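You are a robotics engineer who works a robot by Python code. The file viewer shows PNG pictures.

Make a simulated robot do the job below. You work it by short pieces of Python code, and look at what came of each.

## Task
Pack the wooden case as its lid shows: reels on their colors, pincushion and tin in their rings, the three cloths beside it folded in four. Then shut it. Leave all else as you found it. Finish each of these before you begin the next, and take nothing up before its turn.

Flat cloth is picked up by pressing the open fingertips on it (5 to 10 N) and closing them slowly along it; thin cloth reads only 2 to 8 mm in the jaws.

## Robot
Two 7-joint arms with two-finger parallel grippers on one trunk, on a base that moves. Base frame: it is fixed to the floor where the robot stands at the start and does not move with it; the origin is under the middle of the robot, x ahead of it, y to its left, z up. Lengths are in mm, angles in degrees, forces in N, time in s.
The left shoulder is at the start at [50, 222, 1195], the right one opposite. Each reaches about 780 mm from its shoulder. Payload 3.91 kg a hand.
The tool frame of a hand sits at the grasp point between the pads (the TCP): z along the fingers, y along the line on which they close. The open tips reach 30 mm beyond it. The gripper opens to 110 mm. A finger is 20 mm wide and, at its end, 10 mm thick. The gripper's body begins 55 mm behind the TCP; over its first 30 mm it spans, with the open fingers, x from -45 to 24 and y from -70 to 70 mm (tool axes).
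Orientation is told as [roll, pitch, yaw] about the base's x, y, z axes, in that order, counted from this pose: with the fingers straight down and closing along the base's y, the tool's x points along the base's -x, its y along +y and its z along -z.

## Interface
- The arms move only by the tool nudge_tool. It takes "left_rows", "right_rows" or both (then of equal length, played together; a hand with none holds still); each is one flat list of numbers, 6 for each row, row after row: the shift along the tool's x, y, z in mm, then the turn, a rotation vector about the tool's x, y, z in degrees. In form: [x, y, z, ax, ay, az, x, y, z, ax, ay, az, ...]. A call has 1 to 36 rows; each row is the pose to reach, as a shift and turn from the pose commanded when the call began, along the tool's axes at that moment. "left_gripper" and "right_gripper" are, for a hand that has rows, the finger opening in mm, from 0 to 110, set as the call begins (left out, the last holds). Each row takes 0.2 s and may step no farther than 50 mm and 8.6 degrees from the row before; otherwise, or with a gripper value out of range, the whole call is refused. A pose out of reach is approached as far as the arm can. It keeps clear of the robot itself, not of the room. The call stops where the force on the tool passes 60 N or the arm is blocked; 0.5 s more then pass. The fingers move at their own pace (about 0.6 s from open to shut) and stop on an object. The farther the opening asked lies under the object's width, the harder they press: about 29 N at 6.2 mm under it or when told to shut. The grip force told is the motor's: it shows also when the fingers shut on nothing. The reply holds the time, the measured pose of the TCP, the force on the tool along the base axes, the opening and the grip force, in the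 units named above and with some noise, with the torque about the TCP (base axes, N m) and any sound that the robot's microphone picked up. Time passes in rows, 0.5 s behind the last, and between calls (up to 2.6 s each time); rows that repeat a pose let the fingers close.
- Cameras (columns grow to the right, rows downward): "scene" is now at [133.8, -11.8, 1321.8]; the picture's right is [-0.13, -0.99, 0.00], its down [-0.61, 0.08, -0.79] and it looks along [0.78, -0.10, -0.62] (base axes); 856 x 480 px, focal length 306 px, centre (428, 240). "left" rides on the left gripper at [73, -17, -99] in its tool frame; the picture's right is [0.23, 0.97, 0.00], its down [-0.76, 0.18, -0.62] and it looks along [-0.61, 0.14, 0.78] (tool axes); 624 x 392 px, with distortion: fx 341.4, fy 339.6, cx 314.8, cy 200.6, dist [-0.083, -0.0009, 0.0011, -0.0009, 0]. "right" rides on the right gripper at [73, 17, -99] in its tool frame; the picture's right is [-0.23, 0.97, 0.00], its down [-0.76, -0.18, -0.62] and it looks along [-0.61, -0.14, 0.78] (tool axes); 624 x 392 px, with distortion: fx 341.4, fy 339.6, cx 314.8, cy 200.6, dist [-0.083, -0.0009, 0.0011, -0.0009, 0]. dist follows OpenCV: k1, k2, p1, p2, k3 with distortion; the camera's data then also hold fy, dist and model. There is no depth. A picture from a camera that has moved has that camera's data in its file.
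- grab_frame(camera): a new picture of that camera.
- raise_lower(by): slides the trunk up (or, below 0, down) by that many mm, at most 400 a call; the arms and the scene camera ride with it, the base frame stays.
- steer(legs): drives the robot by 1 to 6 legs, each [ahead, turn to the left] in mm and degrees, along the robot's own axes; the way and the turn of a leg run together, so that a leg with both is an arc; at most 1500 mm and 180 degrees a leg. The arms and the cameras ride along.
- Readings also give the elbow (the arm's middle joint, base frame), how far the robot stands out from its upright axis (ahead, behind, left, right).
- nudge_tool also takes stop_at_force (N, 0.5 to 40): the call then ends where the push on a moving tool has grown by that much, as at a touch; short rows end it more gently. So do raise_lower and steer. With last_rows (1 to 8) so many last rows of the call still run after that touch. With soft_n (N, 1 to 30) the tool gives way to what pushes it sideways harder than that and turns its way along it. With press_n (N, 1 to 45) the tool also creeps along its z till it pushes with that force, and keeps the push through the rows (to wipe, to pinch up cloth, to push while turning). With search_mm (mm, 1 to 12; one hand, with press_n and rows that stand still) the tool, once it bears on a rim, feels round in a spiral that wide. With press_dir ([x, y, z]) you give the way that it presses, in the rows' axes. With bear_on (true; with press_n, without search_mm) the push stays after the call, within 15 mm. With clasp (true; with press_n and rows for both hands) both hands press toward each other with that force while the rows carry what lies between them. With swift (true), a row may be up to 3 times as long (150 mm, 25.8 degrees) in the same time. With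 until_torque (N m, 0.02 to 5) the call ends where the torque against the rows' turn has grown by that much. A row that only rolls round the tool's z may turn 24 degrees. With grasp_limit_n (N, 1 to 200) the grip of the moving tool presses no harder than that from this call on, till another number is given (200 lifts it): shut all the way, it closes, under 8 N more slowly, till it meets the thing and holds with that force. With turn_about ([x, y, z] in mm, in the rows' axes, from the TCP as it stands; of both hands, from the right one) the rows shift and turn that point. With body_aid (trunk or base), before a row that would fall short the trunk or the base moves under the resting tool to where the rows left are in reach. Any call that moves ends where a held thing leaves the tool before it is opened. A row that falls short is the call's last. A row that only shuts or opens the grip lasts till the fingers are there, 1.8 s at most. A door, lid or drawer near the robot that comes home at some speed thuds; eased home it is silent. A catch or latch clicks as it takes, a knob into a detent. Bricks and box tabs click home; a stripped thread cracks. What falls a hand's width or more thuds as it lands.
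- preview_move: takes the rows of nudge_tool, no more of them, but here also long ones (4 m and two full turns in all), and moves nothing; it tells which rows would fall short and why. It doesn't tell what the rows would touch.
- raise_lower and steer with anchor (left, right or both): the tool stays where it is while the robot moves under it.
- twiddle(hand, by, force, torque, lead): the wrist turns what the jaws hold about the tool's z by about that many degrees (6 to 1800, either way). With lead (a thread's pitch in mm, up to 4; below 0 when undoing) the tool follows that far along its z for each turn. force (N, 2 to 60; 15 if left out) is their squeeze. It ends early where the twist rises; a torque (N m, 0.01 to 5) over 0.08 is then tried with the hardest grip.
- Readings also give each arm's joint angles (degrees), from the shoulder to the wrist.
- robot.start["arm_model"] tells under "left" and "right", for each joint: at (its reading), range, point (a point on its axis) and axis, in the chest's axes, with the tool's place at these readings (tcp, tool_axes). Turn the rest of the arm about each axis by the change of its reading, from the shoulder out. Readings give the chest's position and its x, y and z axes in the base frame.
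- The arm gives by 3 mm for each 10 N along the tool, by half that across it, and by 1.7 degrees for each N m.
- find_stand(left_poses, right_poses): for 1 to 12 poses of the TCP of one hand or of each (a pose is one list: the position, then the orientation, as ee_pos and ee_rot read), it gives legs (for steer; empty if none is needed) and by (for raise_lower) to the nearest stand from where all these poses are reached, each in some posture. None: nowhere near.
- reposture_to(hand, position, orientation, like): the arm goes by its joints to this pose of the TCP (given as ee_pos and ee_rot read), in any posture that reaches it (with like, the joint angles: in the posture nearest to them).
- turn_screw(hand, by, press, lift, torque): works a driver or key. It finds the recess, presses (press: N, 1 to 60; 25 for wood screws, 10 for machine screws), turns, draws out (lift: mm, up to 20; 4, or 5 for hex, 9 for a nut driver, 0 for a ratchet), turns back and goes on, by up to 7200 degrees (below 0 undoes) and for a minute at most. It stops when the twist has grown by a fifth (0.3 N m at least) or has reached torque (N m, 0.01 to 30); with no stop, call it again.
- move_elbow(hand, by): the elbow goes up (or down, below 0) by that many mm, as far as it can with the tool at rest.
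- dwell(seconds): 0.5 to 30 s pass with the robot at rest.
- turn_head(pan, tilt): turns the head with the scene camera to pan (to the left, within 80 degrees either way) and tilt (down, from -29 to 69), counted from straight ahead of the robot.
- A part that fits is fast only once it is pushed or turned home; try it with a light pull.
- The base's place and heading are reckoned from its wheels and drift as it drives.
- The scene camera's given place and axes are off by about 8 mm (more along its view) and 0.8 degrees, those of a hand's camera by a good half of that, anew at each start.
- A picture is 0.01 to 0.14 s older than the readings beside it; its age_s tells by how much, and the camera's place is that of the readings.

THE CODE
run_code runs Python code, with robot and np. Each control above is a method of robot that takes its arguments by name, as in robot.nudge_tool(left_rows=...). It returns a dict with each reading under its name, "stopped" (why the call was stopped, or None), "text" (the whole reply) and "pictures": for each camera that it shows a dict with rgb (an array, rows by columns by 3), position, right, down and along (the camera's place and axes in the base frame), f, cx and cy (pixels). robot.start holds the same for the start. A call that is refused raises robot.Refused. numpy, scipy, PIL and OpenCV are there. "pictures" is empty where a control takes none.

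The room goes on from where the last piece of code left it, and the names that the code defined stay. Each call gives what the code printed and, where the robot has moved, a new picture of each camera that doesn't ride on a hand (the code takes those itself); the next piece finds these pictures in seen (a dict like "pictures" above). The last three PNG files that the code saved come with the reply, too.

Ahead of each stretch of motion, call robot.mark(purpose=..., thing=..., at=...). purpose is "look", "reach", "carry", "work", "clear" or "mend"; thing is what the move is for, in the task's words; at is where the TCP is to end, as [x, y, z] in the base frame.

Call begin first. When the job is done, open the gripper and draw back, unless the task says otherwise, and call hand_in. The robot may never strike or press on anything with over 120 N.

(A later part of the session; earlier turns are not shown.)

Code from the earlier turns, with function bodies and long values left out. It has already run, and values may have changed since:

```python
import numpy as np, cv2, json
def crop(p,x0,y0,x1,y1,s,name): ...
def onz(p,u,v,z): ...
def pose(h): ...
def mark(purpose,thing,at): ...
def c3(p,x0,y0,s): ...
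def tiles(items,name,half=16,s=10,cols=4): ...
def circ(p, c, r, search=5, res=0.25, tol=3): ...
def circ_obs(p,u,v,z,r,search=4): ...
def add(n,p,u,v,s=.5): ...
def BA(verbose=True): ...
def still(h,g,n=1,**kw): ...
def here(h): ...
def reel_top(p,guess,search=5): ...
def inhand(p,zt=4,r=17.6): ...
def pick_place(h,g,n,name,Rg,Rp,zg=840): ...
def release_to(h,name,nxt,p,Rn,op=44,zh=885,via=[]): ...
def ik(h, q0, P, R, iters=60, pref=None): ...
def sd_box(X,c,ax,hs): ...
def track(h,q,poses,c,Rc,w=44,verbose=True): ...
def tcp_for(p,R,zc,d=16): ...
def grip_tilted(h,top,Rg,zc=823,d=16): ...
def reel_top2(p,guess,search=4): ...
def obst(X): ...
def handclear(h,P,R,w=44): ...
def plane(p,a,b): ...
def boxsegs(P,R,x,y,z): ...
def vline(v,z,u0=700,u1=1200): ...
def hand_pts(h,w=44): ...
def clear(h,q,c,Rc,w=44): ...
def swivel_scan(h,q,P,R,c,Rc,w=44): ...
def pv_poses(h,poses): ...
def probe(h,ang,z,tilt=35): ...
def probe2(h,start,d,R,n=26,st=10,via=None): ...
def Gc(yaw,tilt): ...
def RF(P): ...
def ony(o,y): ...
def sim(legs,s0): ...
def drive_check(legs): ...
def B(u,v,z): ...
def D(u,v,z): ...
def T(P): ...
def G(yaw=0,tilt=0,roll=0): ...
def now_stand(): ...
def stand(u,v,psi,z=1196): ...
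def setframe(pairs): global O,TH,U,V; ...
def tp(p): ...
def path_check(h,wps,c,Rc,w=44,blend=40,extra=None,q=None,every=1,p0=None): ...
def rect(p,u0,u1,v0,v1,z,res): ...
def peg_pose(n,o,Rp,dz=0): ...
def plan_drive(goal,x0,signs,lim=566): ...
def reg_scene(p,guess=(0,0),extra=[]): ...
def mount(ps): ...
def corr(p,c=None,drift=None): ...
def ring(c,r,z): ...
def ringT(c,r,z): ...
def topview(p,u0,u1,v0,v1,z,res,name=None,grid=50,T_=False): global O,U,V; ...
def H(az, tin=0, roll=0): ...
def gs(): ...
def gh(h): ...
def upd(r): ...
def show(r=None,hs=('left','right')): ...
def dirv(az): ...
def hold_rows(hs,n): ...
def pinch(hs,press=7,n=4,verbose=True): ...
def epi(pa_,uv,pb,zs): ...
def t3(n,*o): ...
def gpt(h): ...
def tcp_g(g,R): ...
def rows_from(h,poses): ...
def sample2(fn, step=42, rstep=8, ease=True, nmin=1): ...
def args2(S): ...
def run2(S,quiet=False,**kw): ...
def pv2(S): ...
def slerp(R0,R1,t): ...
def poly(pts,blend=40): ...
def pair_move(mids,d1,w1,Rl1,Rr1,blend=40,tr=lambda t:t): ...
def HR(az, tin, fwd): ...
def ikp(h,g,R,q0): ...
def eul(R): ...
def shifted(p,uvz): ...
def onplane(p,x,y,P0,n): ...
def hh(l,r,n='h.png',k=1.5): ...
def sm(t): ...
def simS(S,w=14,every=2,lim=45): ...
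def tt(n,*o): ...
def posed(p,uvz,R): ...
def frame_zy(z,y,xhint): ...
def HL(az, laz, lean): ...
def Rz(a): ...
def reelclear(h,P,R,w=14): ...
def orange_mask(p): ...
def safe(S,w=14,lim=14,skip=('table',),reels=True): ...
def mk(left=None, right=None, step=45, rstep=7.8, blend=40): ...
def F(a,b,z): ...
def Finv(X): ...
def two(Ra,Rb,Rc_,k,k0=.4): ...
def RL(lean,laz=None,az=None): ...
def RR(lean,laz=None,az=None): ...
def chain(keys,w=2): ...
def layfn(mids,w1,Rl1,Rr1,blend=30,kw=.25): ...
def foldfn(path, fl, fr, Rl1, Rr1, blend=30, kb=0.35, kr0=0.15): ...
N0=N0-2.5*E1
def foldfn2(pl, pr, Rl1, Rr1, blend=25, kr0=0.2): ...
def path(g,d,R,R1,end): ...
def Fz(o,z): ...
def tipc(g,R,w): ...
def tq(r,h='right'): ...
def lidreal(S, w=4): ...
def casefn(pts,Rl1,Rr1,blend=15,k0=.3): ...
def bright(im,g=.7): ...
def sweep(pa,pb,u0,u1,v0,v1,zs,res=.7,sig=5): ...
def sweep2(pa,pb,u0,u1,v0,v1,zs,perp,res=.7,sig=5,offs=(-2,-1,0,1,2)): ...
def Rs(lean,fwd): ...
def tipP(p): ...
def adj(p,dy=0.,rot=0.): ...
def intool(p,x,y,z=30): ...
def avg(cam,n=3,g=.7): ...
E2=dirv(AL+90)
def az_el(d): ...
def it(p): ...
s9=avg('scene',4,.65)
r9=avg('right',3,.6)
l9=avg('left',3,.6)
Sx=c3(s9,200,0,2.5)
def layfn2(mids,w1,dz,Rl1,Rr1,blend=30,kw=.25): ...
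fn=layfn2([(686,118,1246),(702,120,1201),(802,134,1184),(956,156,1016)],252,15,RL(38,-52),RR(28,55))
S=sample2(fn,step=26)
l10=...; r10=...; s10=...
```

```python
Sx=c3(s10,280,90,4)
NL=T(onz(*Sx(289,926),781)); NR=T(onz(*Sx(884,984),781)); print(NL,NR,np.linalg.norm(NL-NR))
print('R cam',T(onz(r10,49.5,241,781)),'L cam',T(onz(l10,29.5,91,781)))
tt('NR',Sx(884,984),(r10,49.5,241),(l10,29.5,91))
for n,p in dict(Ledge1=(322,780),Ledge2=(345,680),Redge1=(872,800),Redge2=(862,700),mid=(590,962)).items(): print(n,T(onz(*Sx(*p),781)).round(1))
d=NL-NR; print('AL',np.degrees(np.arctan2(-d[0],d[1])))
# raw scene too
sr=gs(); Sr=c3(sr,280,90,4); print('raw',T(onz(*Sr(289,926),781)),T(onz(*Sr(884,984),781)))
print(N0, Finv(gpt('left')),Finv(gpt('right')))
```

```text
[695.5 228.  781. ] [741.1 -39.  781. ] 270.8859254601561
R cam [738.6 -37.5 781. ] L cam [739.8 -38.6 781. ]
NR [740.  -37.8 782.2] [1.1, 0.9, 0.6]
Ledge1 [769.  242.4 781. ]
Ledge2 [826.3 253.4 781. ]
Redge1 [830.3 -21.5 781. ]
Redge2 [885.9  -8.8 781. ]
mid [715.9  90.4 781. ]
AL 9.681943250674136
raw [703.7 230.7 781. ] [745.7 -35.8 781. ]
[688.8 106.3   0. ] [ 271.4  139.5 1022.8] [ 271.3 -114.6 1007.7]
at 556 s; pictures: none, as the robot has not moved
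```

```python
AL=10.5; E1=np.array([np.cos(np.radians(AL)),np.sin(np.radians(AL)),0]); E2=np.array([-E1[1],E1[0],0])
NLb=np.array([695.5,228,0]); NRb=np.array([740.3,-38.3,0])
N0=(NLb+NRb)/2
print(N0,Finv(NLb),Finv(NRb),Finv(gpt('left')),Finv(gpt('right')))
A15=np.array([(178,984),(157,959),(118,926),(60,858),(37,826),(26,804)],float); Am3=np.array([(172,1002),(150,976),(108,941),(44,866),(20,830),(8,804)],float)
def az(ins): k=(ins+3)/18; return Am3*(1-k)+A15*k
da=4
bl=[137,133.5,132,131.5,131,130]; br=[-115,-119,-121,-121.5,-121,-120]
pl=[(a+da+2,b,z) for (a,z),b in zip(az(1.5),bl)]; pr=[(a+da-2,b,z) for (a,z),b in zip(az(16),br)]
print(np.round(pl),np.round(pr))
RlE=HL(AL+45,AL-55,12); RrE=HL(AL+108,AL+28,19)
S=sample2(foldfn2(pl,pr,RlE,RrE,blend=15),step=18)
simS(S,4,4); print(pv2(S),safe(S),lidreal(S))
```

```text
[717.9  94.8   0. ] [  2.2 135.    0. ] [  -2.2 -135.     0. ] [ 250.7  144.1 1022.8] [ 239.5 -109.8 1007.7]
[[180. 137. 998.]
 [158. 134. 972.]
 [116. 132. 937.]
 [ 54. 132. 864.]
 [ 30. 131. 829.]
 [ 18. 130. 804.]] [[ 180. -115.  983.]
 [ 159. -119.  958.]
 [ 121. -121.  925.]
 [  63. -122.  858.]
 [  40. -121.  826.]
 [  29. -120.  804.]]
left 0 [922, 289, 1035] [115, 79, -124, 107, -72, 44, 123] 0.0 {}
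left 4 [860, 271, 1011] [114, 88, -127, 122, -86, 42, 133] 0.0 {}
left 8 [812, 257, 963] [110, 88, -132, 129, -99, 41, 134] 0.0 {}
left 12 [767, 245, 912] [104, 81, -137, 133, -117, 43, 137] 0.0 {}
left 16 [726, 234, 857] [93, 69, -140, 133, -137, 46, 147] 0.0 {}
left 19 [709, 229, 824] [84, 63, -140, 131, -147, 46, 155] 0.0 {}
right 0 [961, 21, 1022] [104, 7, -119, 73, -64, 42, -49] 0.0 {'lid': (36, 87)}
right 4 [909, 6, 998] [109, 11, -126, 90, -72, 32, -36] 0.0 {}
right 8 [863, -7, 952] [112, 8, -136, 100, -85, 23, -23] 0.0 {}
right 12 [819, -14, 903] [110, 3, -142, 106, -110, 23, -3] 0.0 {}
right 16 [780, -20, 853] [100, 3, -142, 109, -129, 32, 6] 0.0 {'case': (39, 177)}
right 19 [763, -22, 823] [95, 3, -142, 108, -136, 35, 9] 0.0 {'case': (29, 148)}
20 rows: every row is in reach
clearance {('left', 'table'): (11, 19), ('right', 'lid'): (36, 0), ('right', 'case'): (26, 19), ('right', 'table'): (9, 19), ('right', 'reels'): (16, 19)}
True True {'left': 335.5, 'right': 36.4}
at 556 s; pictures: scene
```

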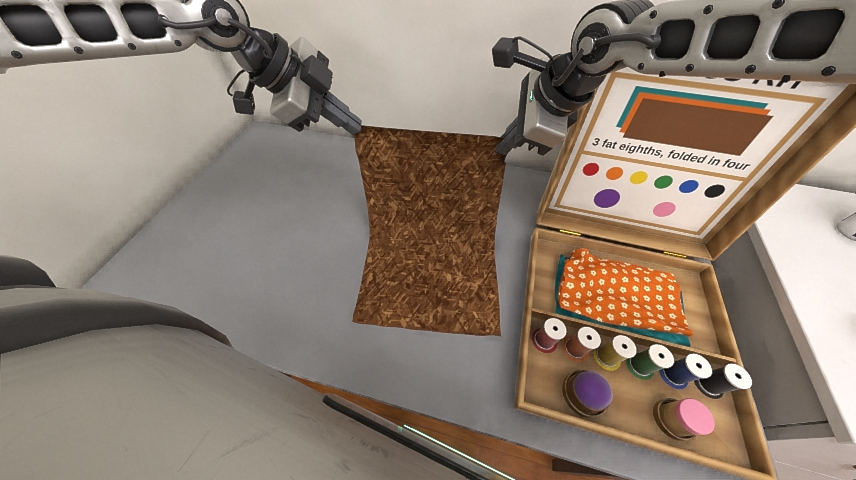

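```python
for az_,laz,lean in[(108,28,19),(108,10,17),(112,0,15),(115,15,14),(120,35,19),(105,0,12)]:
    R_=HL(AL+az_,AL+laz,lean); P_=tcp_g(F(*pr[-1]),R_)
    print(az_,laz,lean,'reels',round(reelclear('right',P_,R_,14)),handclear('right',P_,R_,14))
```

```text
108 28 19 reels 16 {'case': 26, 'table': 9}
108 10 17 reels 24 {'case': 28, 'table': 10}
112 0 15 reels 29 {'case': 28, 'table': 10}
115 15 14 reels 26 {'case': 26, 'table': 10}
120 35 19 reels 16 {'case': 23, 'table': 9}
105 0 12 reels 31 {'case': 30, 'table': 11}
at 556 s; pictures: none, as the robot has not moved
```

```python
RrE=HL(AL+108,AL+8,17)
S=sample2(foldfn2(pl,pr,RlE,RrE,blend=15),step=18)
if pv2(S) and safe(S) and min(lidreal(S).values())>20:
    mark('work','brown cloth',S['left'][-1][0]); run2(S)
    print(Finv(gpt('left')),Finv(gpt('right')))
    s11=avg('scene',4,.65); r11=avg('right',3,.6); l11=avg('left',3,.6)
    crop(s11,280,170,580,400,4,'a.png'); hh(l11,r11,'b.png')
```

```text
20 rows: every row is in reach
clearance {('left', 'table'): (11, 19), ('right', 'lid'): (36, 0), ('right', 'case'): (28, 19), ('right', 'table'): (10, 19), ('right', 'reels'): (25, 19)}
left uvz [709.6 227.7 823.9] F [1.2 0.9 2.1] w 1.6 g 14.8 elb [ 639.  499. 1161.] q [66, 69, -118, 131, -144, 52, 144]
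right uvz [763.1 -19.3 821.5] F [-0.3  2.   1.1] w 1.6 g 14.3 elb [ 727. -267. 1176.] q [84, 9, -129, 107, -132, 54, -6]
t 560.9 chest z 1219.4
[ 18.4 128.7 804.4] [  29.6 -119.7  802.4]
at 561 s; pictures: scene, a.png, b.png
```

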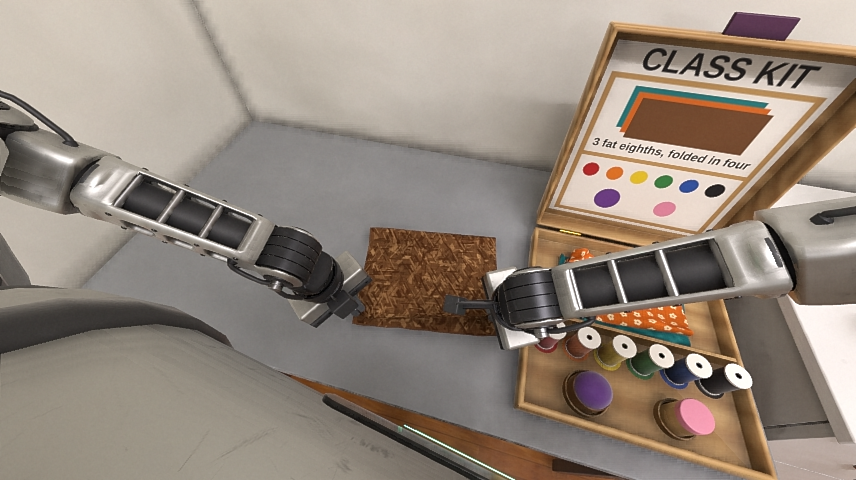

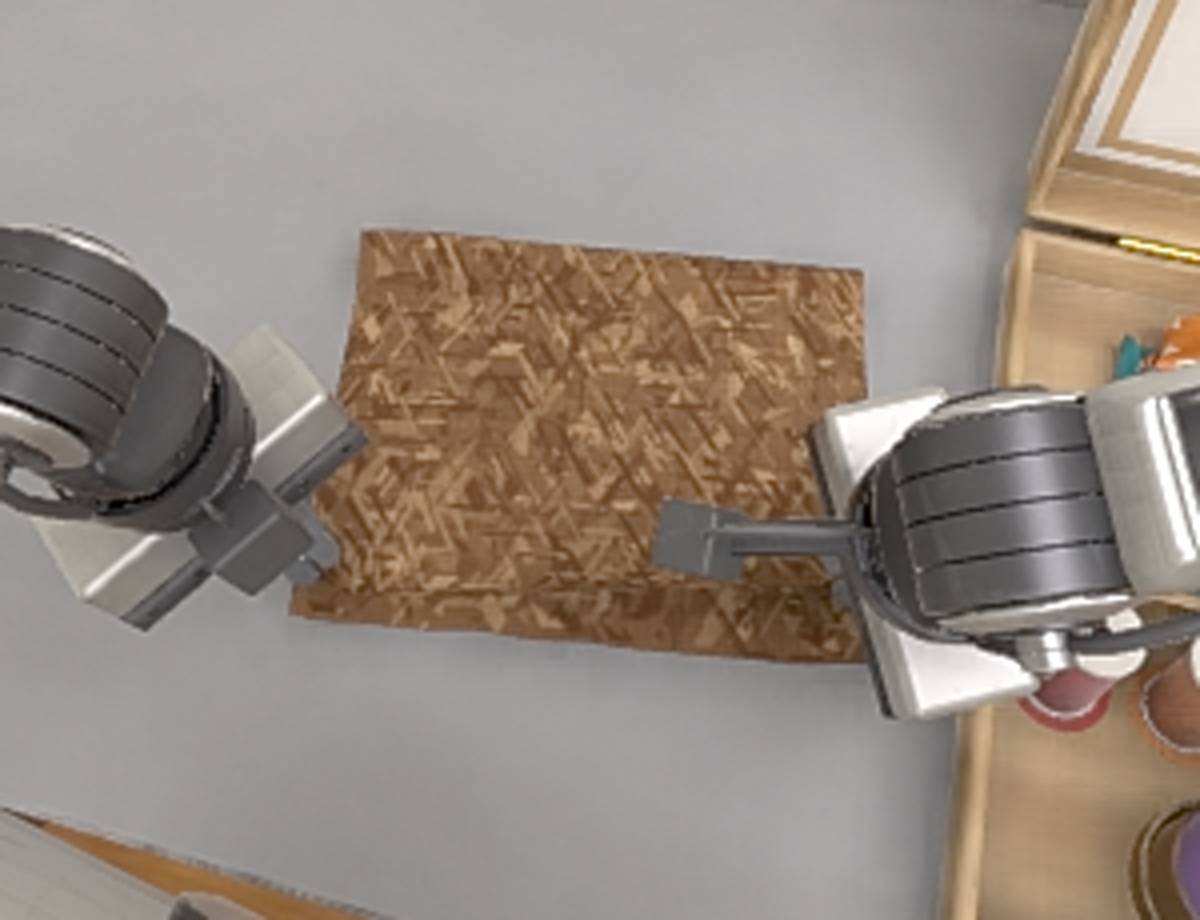

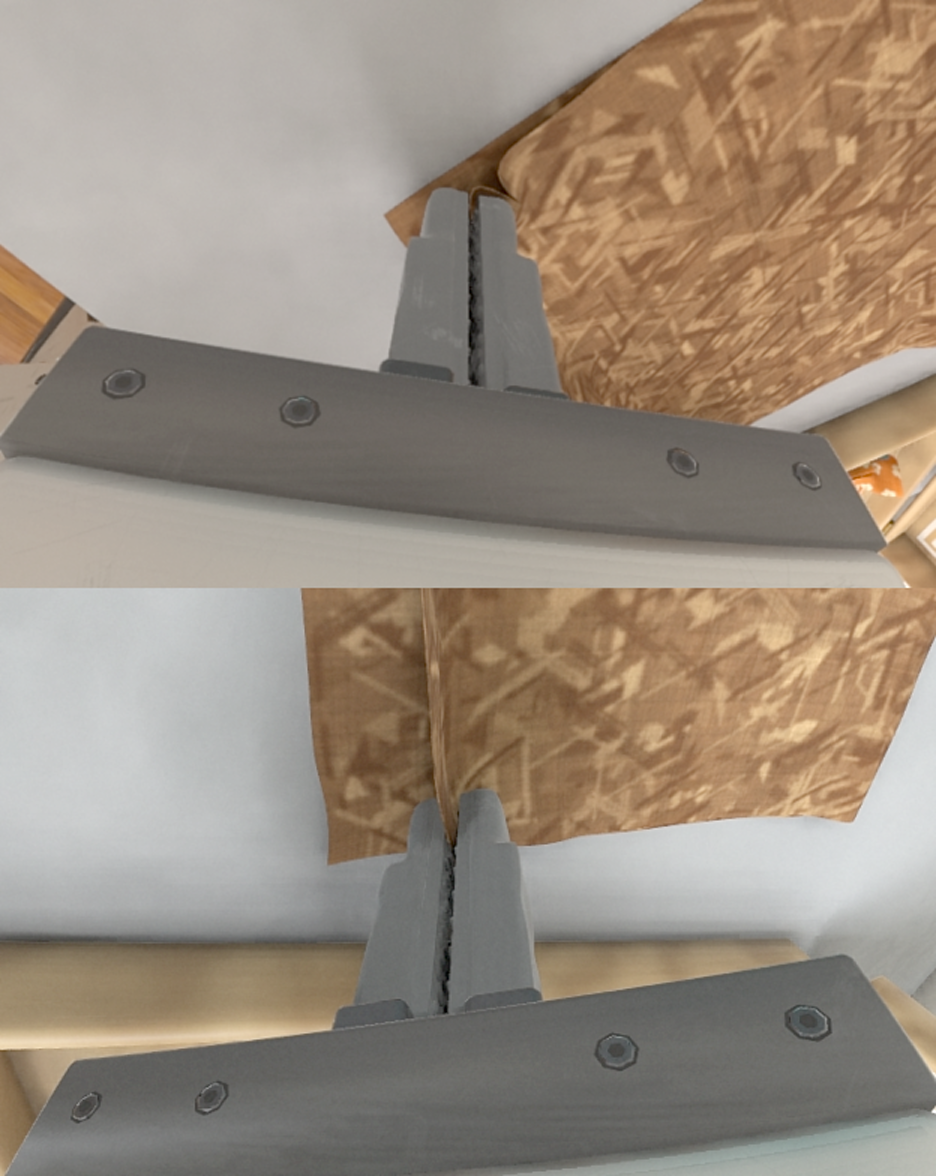

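```python
Sx=c3(s11,280,170,4)
print('NL',Fz(Sx(289,613),781),Fz((l11,384/1.5,215/1.5),781),'NR',Fz((r11,328/1.5,(864-588)/1.5),781))
print('fold L',Fz(Sx(362,230),788),'fold R',Fz(Sx(863,270),788),Fz((r11,857/1.5,(822-588)/1.5),786),'mid',Fz(Sx(610,250),788))
print(Finv(tt('foldR',Sx(863,272),(r11,857/1.5,(822-588)/1.5),(l11,930/1.5,349/1.5))))
print('top edge mid',[Fz(Sx(600,592),z) for z in(795,805,815)],[Fz((r11,425/1.5,2),z) for z in(795,805,815)])
print('left edge top',Fz((l11,500/1.5,160/1.5),786),Fz((l11,600/1.5,75/1.5),785),Fz((l11,700/1.5,2),785))
```

```text
NL [ -1.2 134. ] [ -2.  136.4] NR [  -5.2 -136.5]
fold L [215.4 141.5] fold R [ 211.6 -134.6] [ 216.7 -137.6] mid [213.3   3.3]
foldR [937.6   1.3 794.6] [5.0, 1.7, 6.4]
[ 199.  -132.1  794.6]
top edge mid [array([15.3, -7.1]), array([11.4, -7.4]), array([ 7.5, -7.6])] [array([ 19.9, -60.2]), array([ 17.6, -59.2]), array([ 15.4, -58.3])]
left edge top [ 37.1 133.2] [ 72.5 138.1] [103.8 140.3]
at 561 s; pictures: none, as the robot has not moved
```

```python
S={}
for h,d in(('left',np.array([-.707,.707,0])),('right',np.array([-.96,-.28,0]))):
    g0=Finv(gpt(h)); R=pose(h)[1]; g0[2]=max(g0[2],803)
    S[h]=path(g0,d,R,None,None)+[(tcp_g(F(*(g0+d*22+[0,0,44])),R),R),(tcp_g(F(*(g0+d*20+[0,0,54])),R),R)]
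if pv2(S) and safe(S,w=14,lim=12):
    mark('clear','brown cloth',S['left'][-1][0]); run2(S,left_gripper=14.,right_gripper=14.)
    s12=avg('scene',4,.65); r12=avg('right',3,.6); l12=avg('left',3,.6)
    crop(s12,280,170,580,400,4,'a.png'); hh(l12,r12,'b.png')
```

```text
9 rows: every row is in reach
clearance {('left', 'table'): (11, 0), ('right', 'case'): (22, 4), ('right', 'table'): (8, 0), ('right', 'reels'): (23, 0)}
left uvz [693.3 239.4 878.2] F [-0.1  1.4 -2.8] w 13.8 g 0.0 elb [ 600.  520. 1186.] q [70, 79, -115, 142, -138, 58, 138]
right uvz [745.  -28.  876.3] F [ 1.1 -1.9  0.8] w 13.8 g 0.1 elb [ 725. -287. 1213.] q [91, 13, -126, 118, -128, 58, -5]
t 563.3 chest z 1219.3
at 563 s; pictures: scene, a.png, b.png
```

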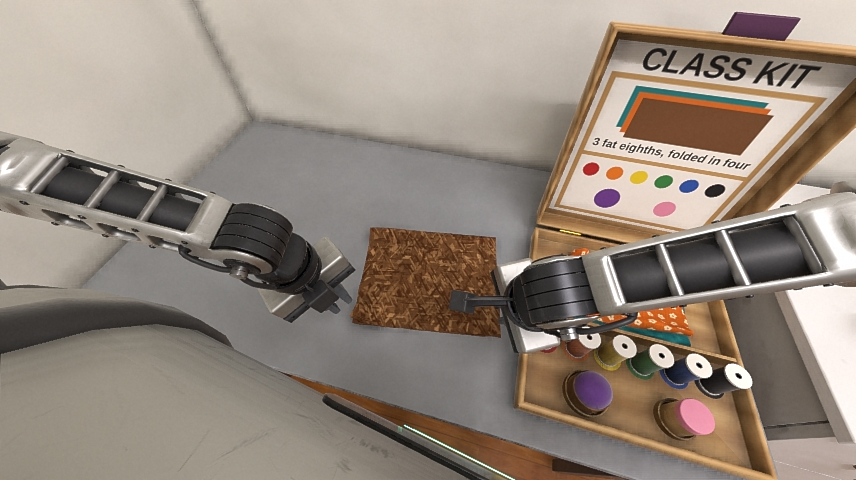

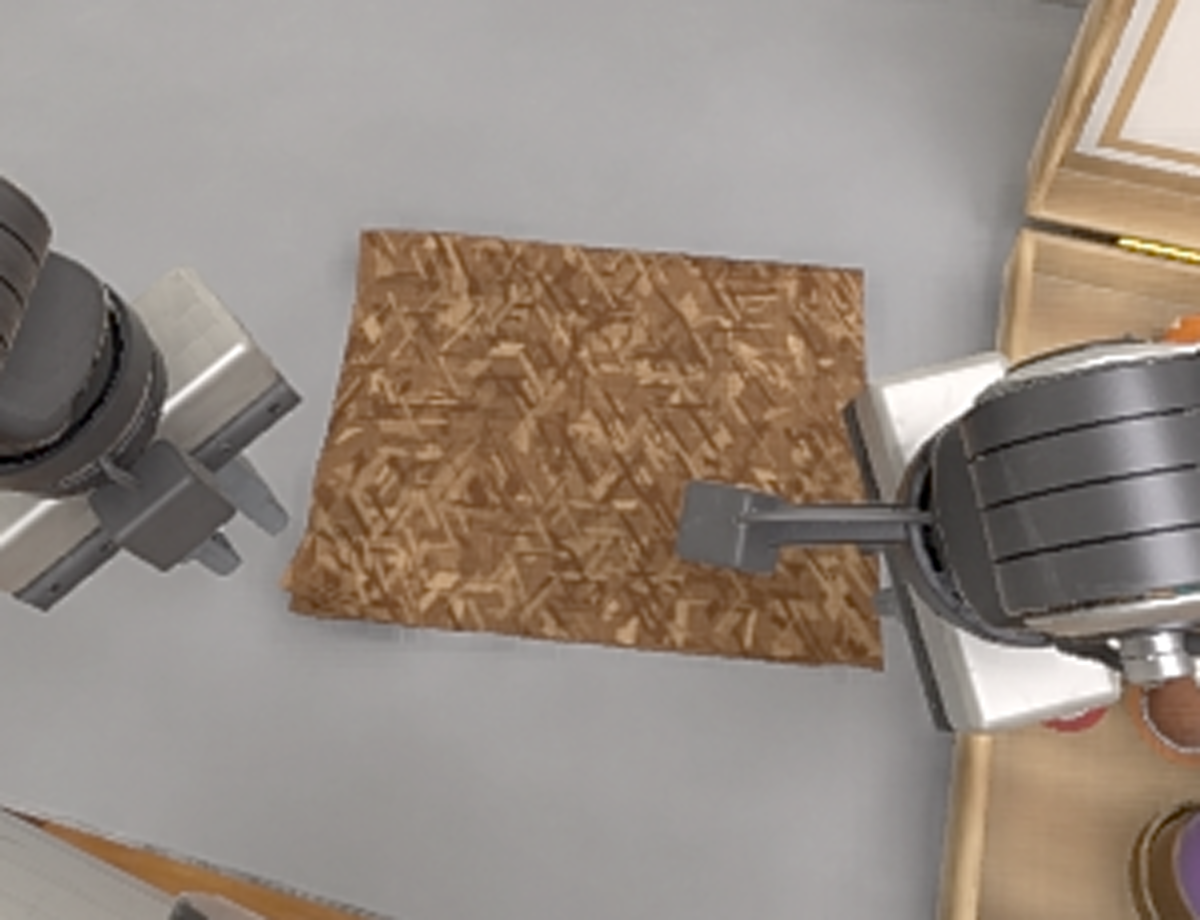

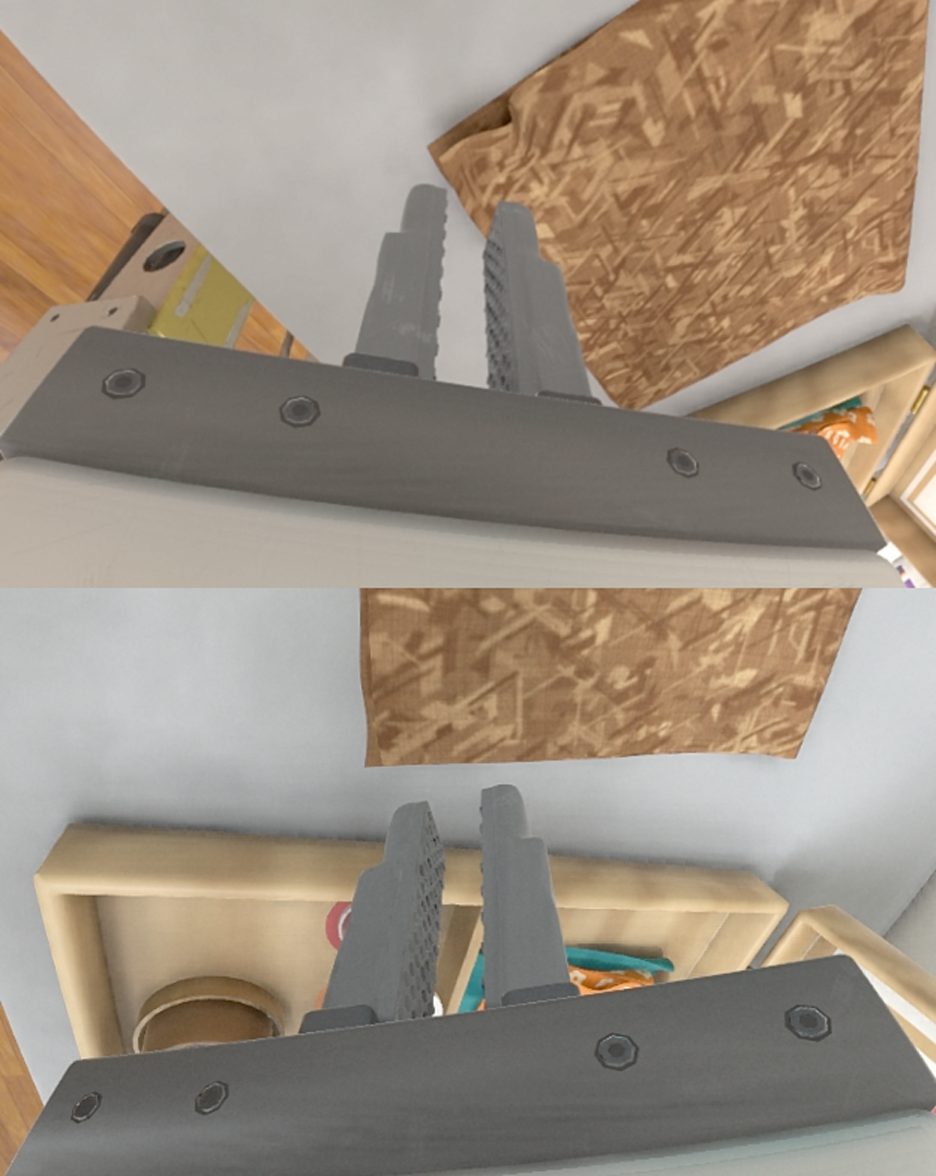

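```python
Sx=c3(s12,280,170,4)
def hl(p,x,y): return (p,x/1.5-.17,y/1.5-.17)
def hr(p,x,y): return (p,x/1.5-.17,(y-588)/1.5-.17)
print('NL low',Fz(Sx(289,611),781),Fz(hl(l12,428,146),781),'NL top',Finv(tt('',Sx(279,587),hl(l12,437,163))))
print('NR low',Fz(Sx(883,670),781),Fz(hr(r12,364,767),781),Fz(hl(l12,641,411),781),'top',Fz(hr(r12,378,765),784))
print('fold R',Fz(hr(r12,797,758),786),Fz(hl(l12,903,292),786),Fz(Sx(863,270),786),'fold L',Fz(Sx(362,230),786))
print('near mid',Fz(hl(l12,480,235),783),Fz(hr(r12,360,592),781),Fz(hr(r12,370,592),784),'fold mid',Fz(hl(l12,927,5),787),Fz(hr(r12,858,592),787))
RlP=H(AL,-4); RrP=H(AL,4)
gl_=np.array([189,2.3,0]); gr_=np.array([23,-.7,0])
def pz(g,z,R): return (tcp_g(F(g[0],g[1],z),R),R)
Rl0=pose('left')[1]; Rr0=pose('right')[1]
Lw=[pz((110,95),862,slerp(Rl0,RlP,.55)),pz(gl_,845,RlP),pz(gl_,796,RlP)]
Rw=[pz((12,-70),866,slerp(Rr0,RrP,.5)),pz(gr_,845,RrP),pz(gr_,796,RrP)]
S=mk(left=Lw,right=Rw,step=30,blend=25)
simS(S,85,4); print(pv2(S),safe(S,w=85))
```

```text
[695.1 229.5 800. ] [1.6, 1.6]
NL low [ -0.3 134.2] [ -1.1 136.2] NL top [  2.1 136.6 800. ]
NR low [  -4.6 -135.2] [  -6.6 -134.6] [   4.9 -134.2] top [  -1.6 -132.8]
fold R [ 212.8 -135.6] [ 208.3 -148.5] [ 213.1 -135. ] fold L [216.9 142.1]
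near mid [-7.  86.1] [ -5.8 -73.1] [ -2.9 -72.7] fold mid [211.7  70.3] [208. -55.]
left 0 [703, 237, 879] [71, 78, -114, 140, -134, 58, 135] 0.0 {}
left 4 [773, 219, 881] [79, 66, -111, 125, -114, 61, 111] 0.0 {}
left 8 [836, 187, 877] [81, 52, -109, 108, -102, 64, 91] 0.0 {}
left 12 [892, 142, 866] [81, 37, -108, 89, -94, 67, 74] 0.0 {}
left 16 [905, 132, 816] [75, 30, -108, 77, -94, 63, 67] 0.0 {}
right 0 [745, -24, 877] [90, 12, -125, 118, -127, 60, -2] 0.0 {'case': (22, 206)}
right 4 [741, 8, 882] [84, 8, -116, 112, -121, 70, 23] 0.0 {}
right 8 [739, 43, 881] [78, 3, -109, 104, -117, 77, 48] 0.0 {}
right 12 [739, 81, 869] [71, -3, -104, 94, -116, 80, 72] 0.0 {}
right 16 [739, 98, 816] [64, -6, -106, 84, -119, 75, 80] 0.0 {}
17 rows: every row is in reach
clearance {('left', 'table'): (6, 16), ('right', 'case'): (22, 0), ('right', 'table'): (6, 16)}
True True
at 563 s; pictures: scene
```

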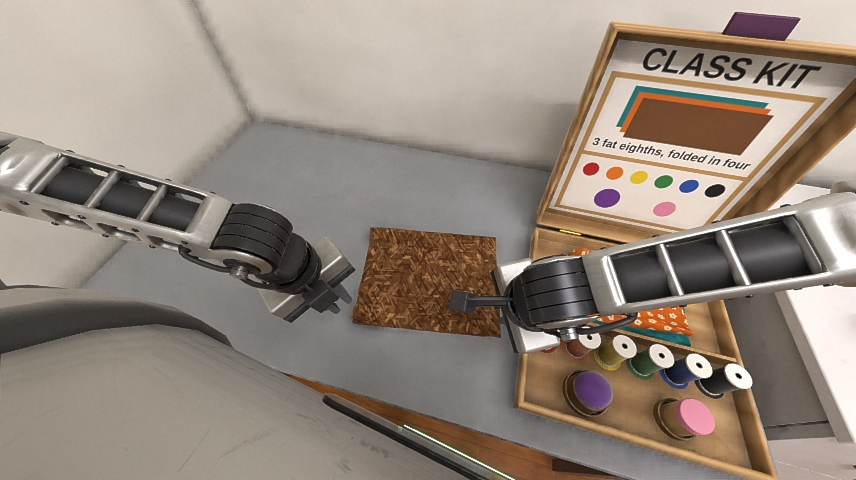

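```python
gl_=np.array([186.5,2.3,0]); gr_=np.array([21,-.5,0])
Lw=[pz((110,95),862,slerp(Rl0,RlP,.55)),pz(gl_,845,RlP),pz(gl_,794,RlP)]
Rw=[pz((12,-70),866,slerp(Rr0,RrP,.5)),pz(gr_,845,RrP),pz(gr_,794,RrP)]
S=mk(left=Lw,right=Rw,step=30,blend=25)
if pv2(S) and safe(S,w=85):
    mark('reach','brown cloth',S['left'][-1][0]); run2(S,left_gripper=85.,right_gripper=85.)
    print(Finv(gpt('left')),Finv(gpt('right')))
    s13=avg('scene',3,.65); r13=avg('right',3,.6); l13=avg('left',3,.6)
    crop(s13,280,170,580,400,4,'a.png'); hh(l13,r13,'b.png')
```

```text
17 rows: every row is in reach
clearance {('left', 'table'): (4, 16), ('right', 'case'): (22, 0), ('right', 'table'): (4, 16)}
left uvz [902.5 131.2 814.2] F [-0.3  0.2  0.4] w 84.5 g 0.0 elb [ 769.  340. 1144.] q [75, 30, -109, 78, -94, 63, 68]
right uvz [736.8  97.9 813.5] F [2.1 0.1 0.4] w 84.8 g 0.0 elb [ 707. -180. 1086.] q [64, -7, -107, 84, -119, 75, 80]
t 567.2 chest z 1220.1
[186.8   2.  794.2] [ 20.5  -0.6 793.5]
at 567 s; pictures: scene, a.png, b.png
```

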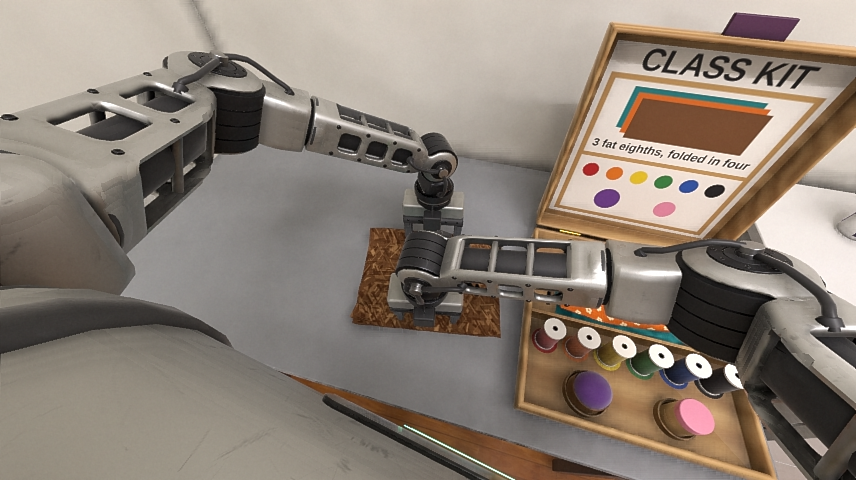

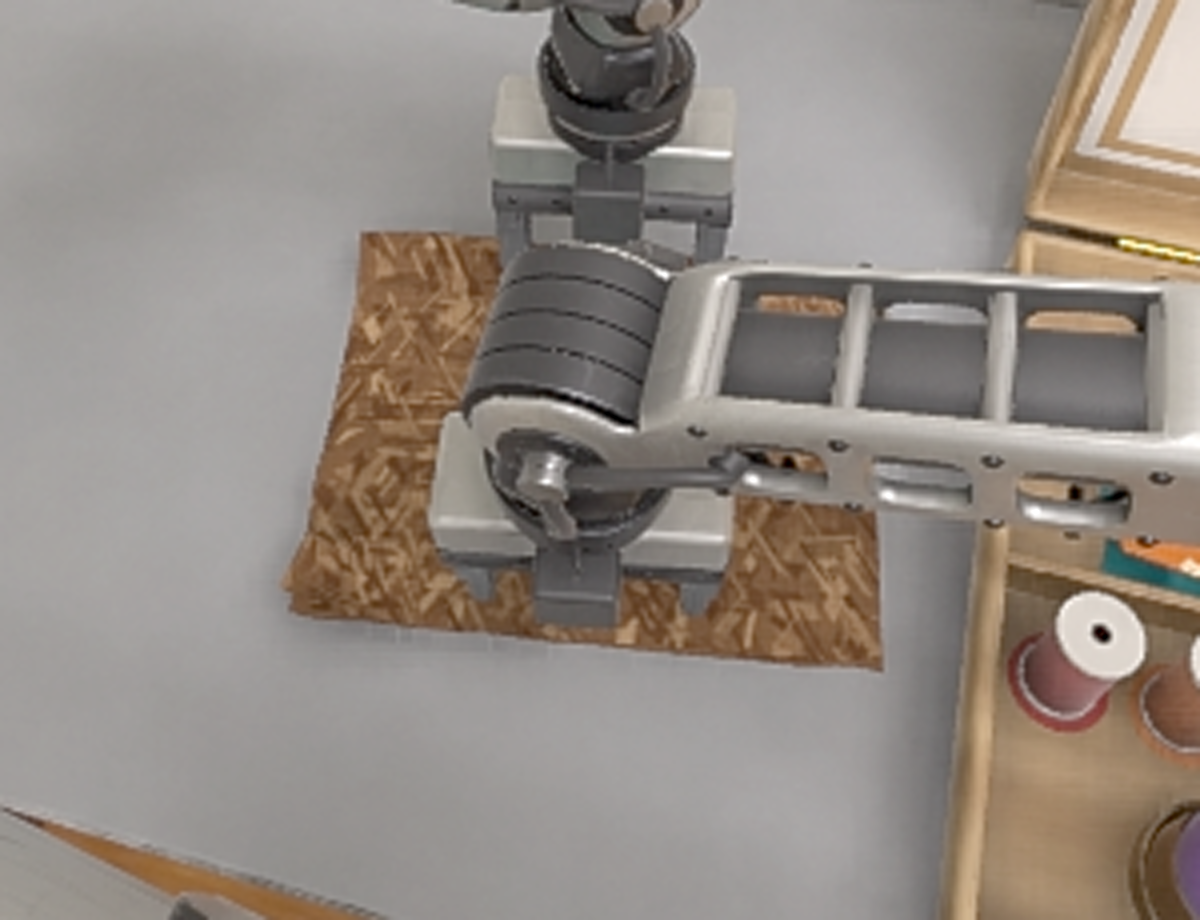

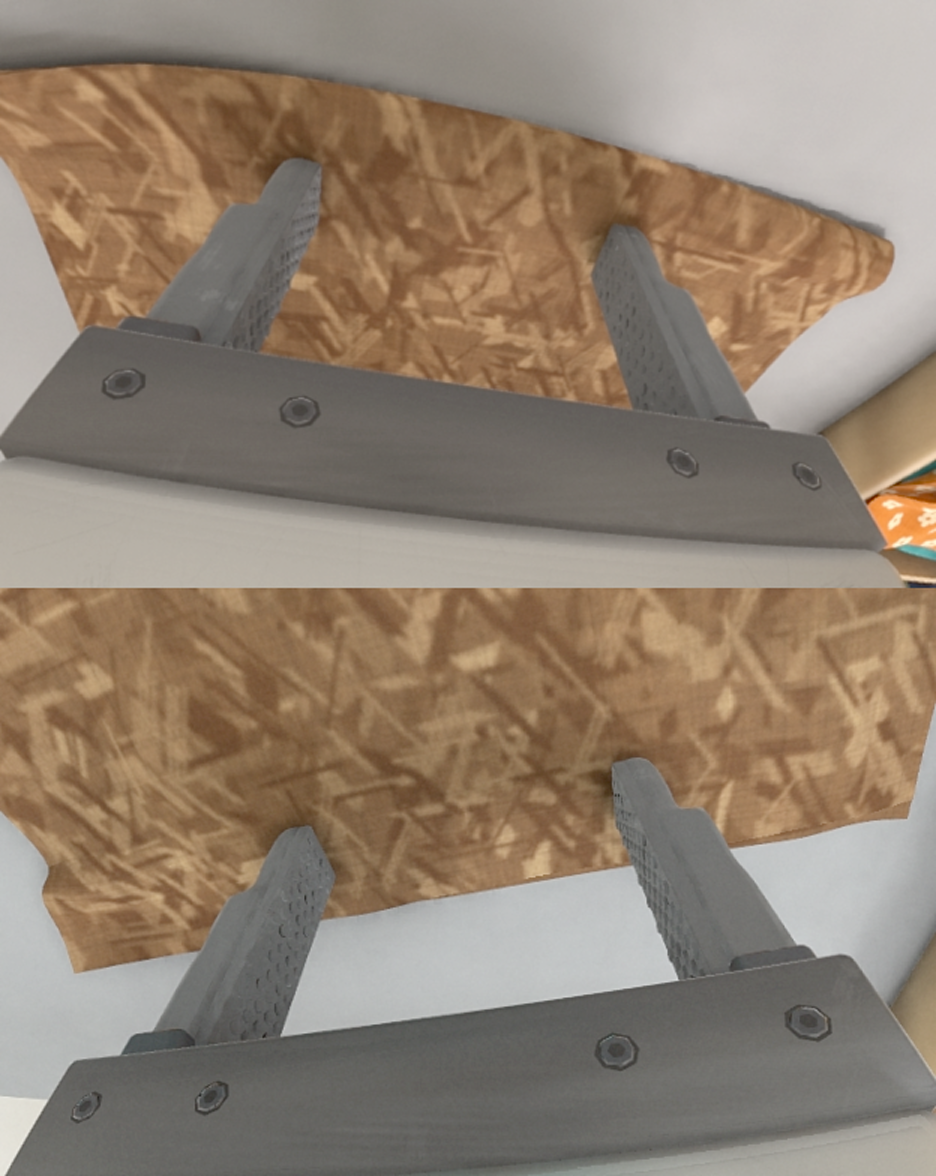

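```python
hs=('left','right')
mark('reach','brown cloth',pose('left')[0]-[0,0,4])
r=upd(robot.nudge_tool(**hold_rows(hs,5),press_n=7)); show(r); print(Finv(gpt('left')),Finv(gpt('right')))
r=upd(robot.nudge_tool(**hold_rows(hs,5),left_gripper=24.,right_gripper=24.,press_n=7,grasp_limit_n=7)); show(r); print(Finv(gpt('left')),Finv(gpt('right')))
s14=avg('scene',3,.65); r14=avg('right',3,.6); l14=avg('left',3,.6)
crop(s14,280,170,580,400,4,'a.png'); hh(l14,r14,'b.png')
```

```text
left uvz [902.6 131.2 811.9] F [-2.   0.9  8. ] w 84.8 g 0.3 elb [ 770.  339. 1143.] q [75, 30, -109, 77, -94, 62, 68]
right uvz [738.   98.1 812.1] F [1.1 0.3 7.1] w 84.8 g 0.0 elb [ 706. -180. 1085.] q [64, -6, -107, 83, -119, 74, 80]
t 568.3 chest z 1220.2
[187.    2.  791.9] [ 21.8  -0.5 792.2]
left uvz [902.8 131.1 811.9] F [-1.1  0.4  8.1] w 23.7 g 1.2 elb [ 769.  339. 1142.] q [74, 30, -109, 77, -94, 62, 68]
right uvz [738.2  98.3 812.1] F [1.5 1.3 7.2] w 23.4 g 0.8 elb [ 706. -180. 1085.] q [64, -7, -107, 83, -119, 74, 80]
t 574.1 chest z 1220.1
[187.1   1.9 791.9] [ 22.1  -0.3 792.2]
at 574 s; pictures: scene, a.png, b.png
```

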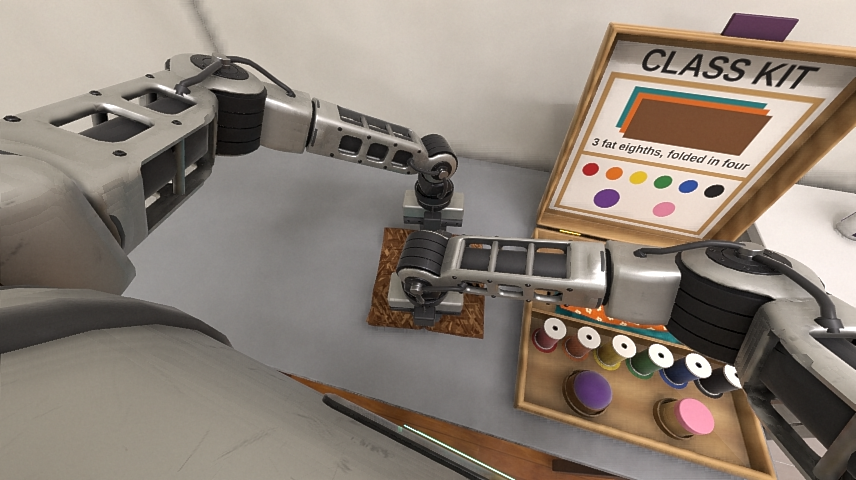

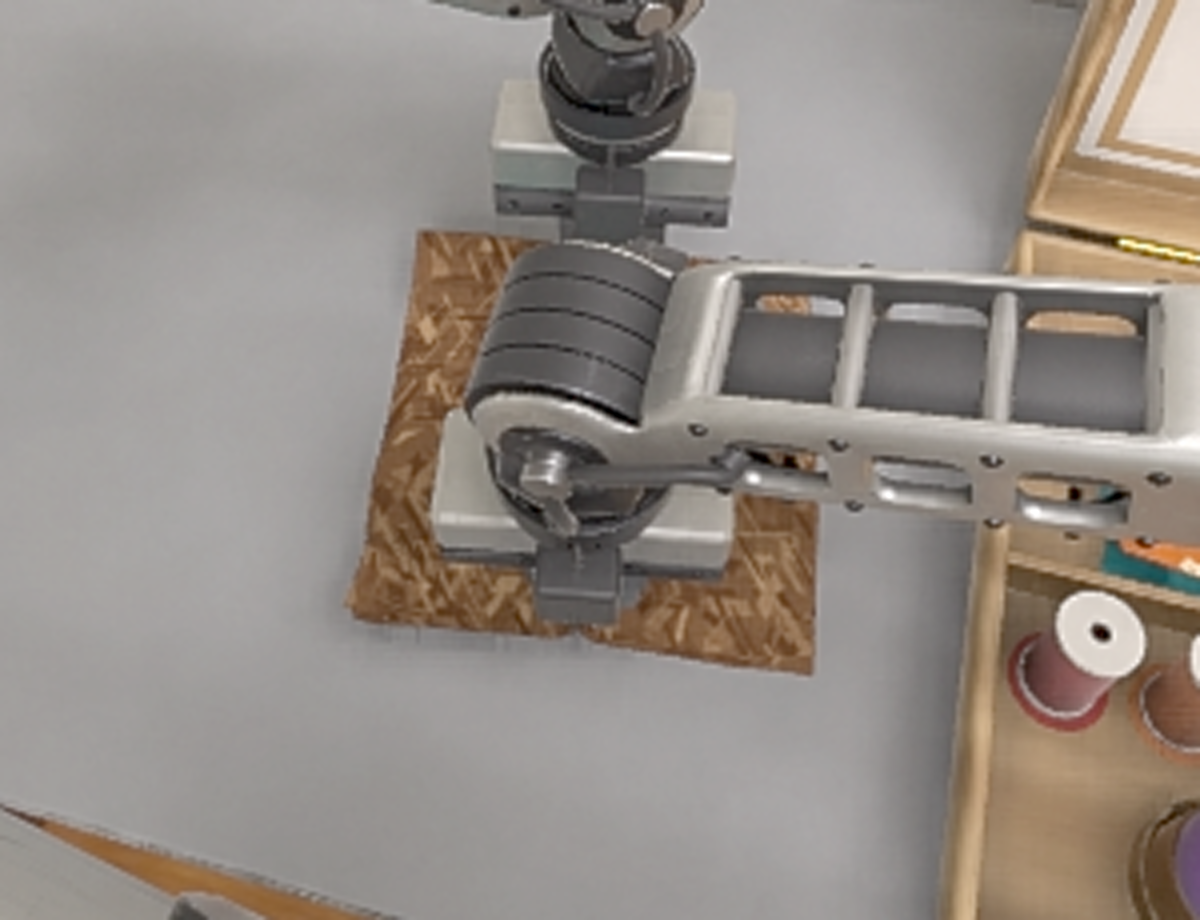

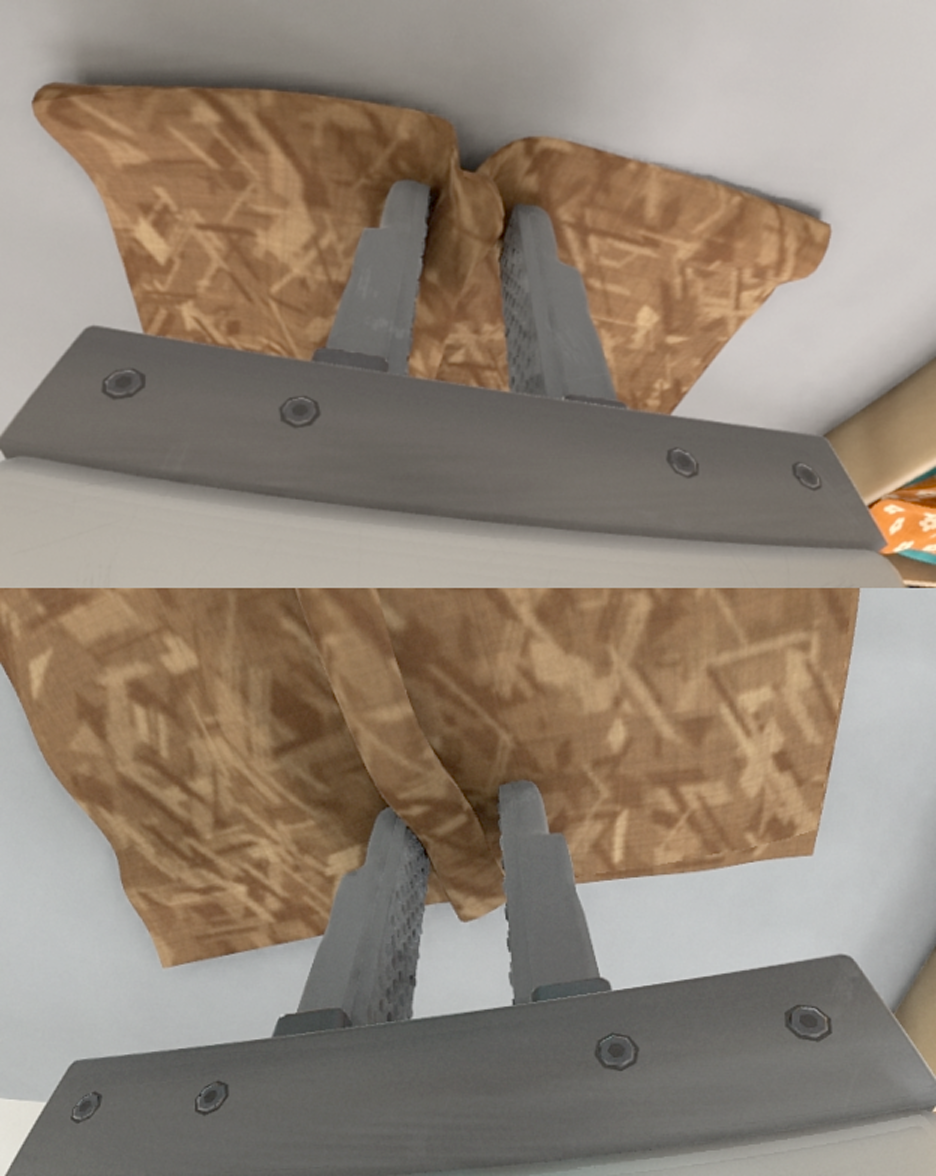

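```python
rows=[0,0,-2,0,0,0]+[0,0,-3.2,0,0,0]*6
r=upd(robot.nudge_tool(left_rows=rows,right_rows=rows,left_gripper=0.,right_gripper=0.,grasp_limit_n=7)); show(r); print(Finv(gpt('left')),Finv(gpt('right')))
s15=avg('scene',3,.65); r15=avg('right',3,.6); l15=avg('left',3,.6)
crop(s15,280,170,580,400,4,'a.png'); hh(l15,r15,'b.png')
```

```text
left uvz [902.6 131.6 812. ] F [-0.6  0.7  2.8] w 2.9 g 17.2 elb [ 768.  340. 1142.] q [74, 30, -109, 77, -94, 62, 68]
right uvz [737.1  97.8 813.2] F [1.5 0.5 1.3] w 14.1 g 4.3 elb [ 706. -181. 1086.] q [64, -6, -107, 84, -120, 74, 80]
t 575.7 chest z 1220.1
[187.    2.4 792. ] [ 20.9  -0.6 793.3]
at 576 s; pictures: scene, a.png, b.png
```

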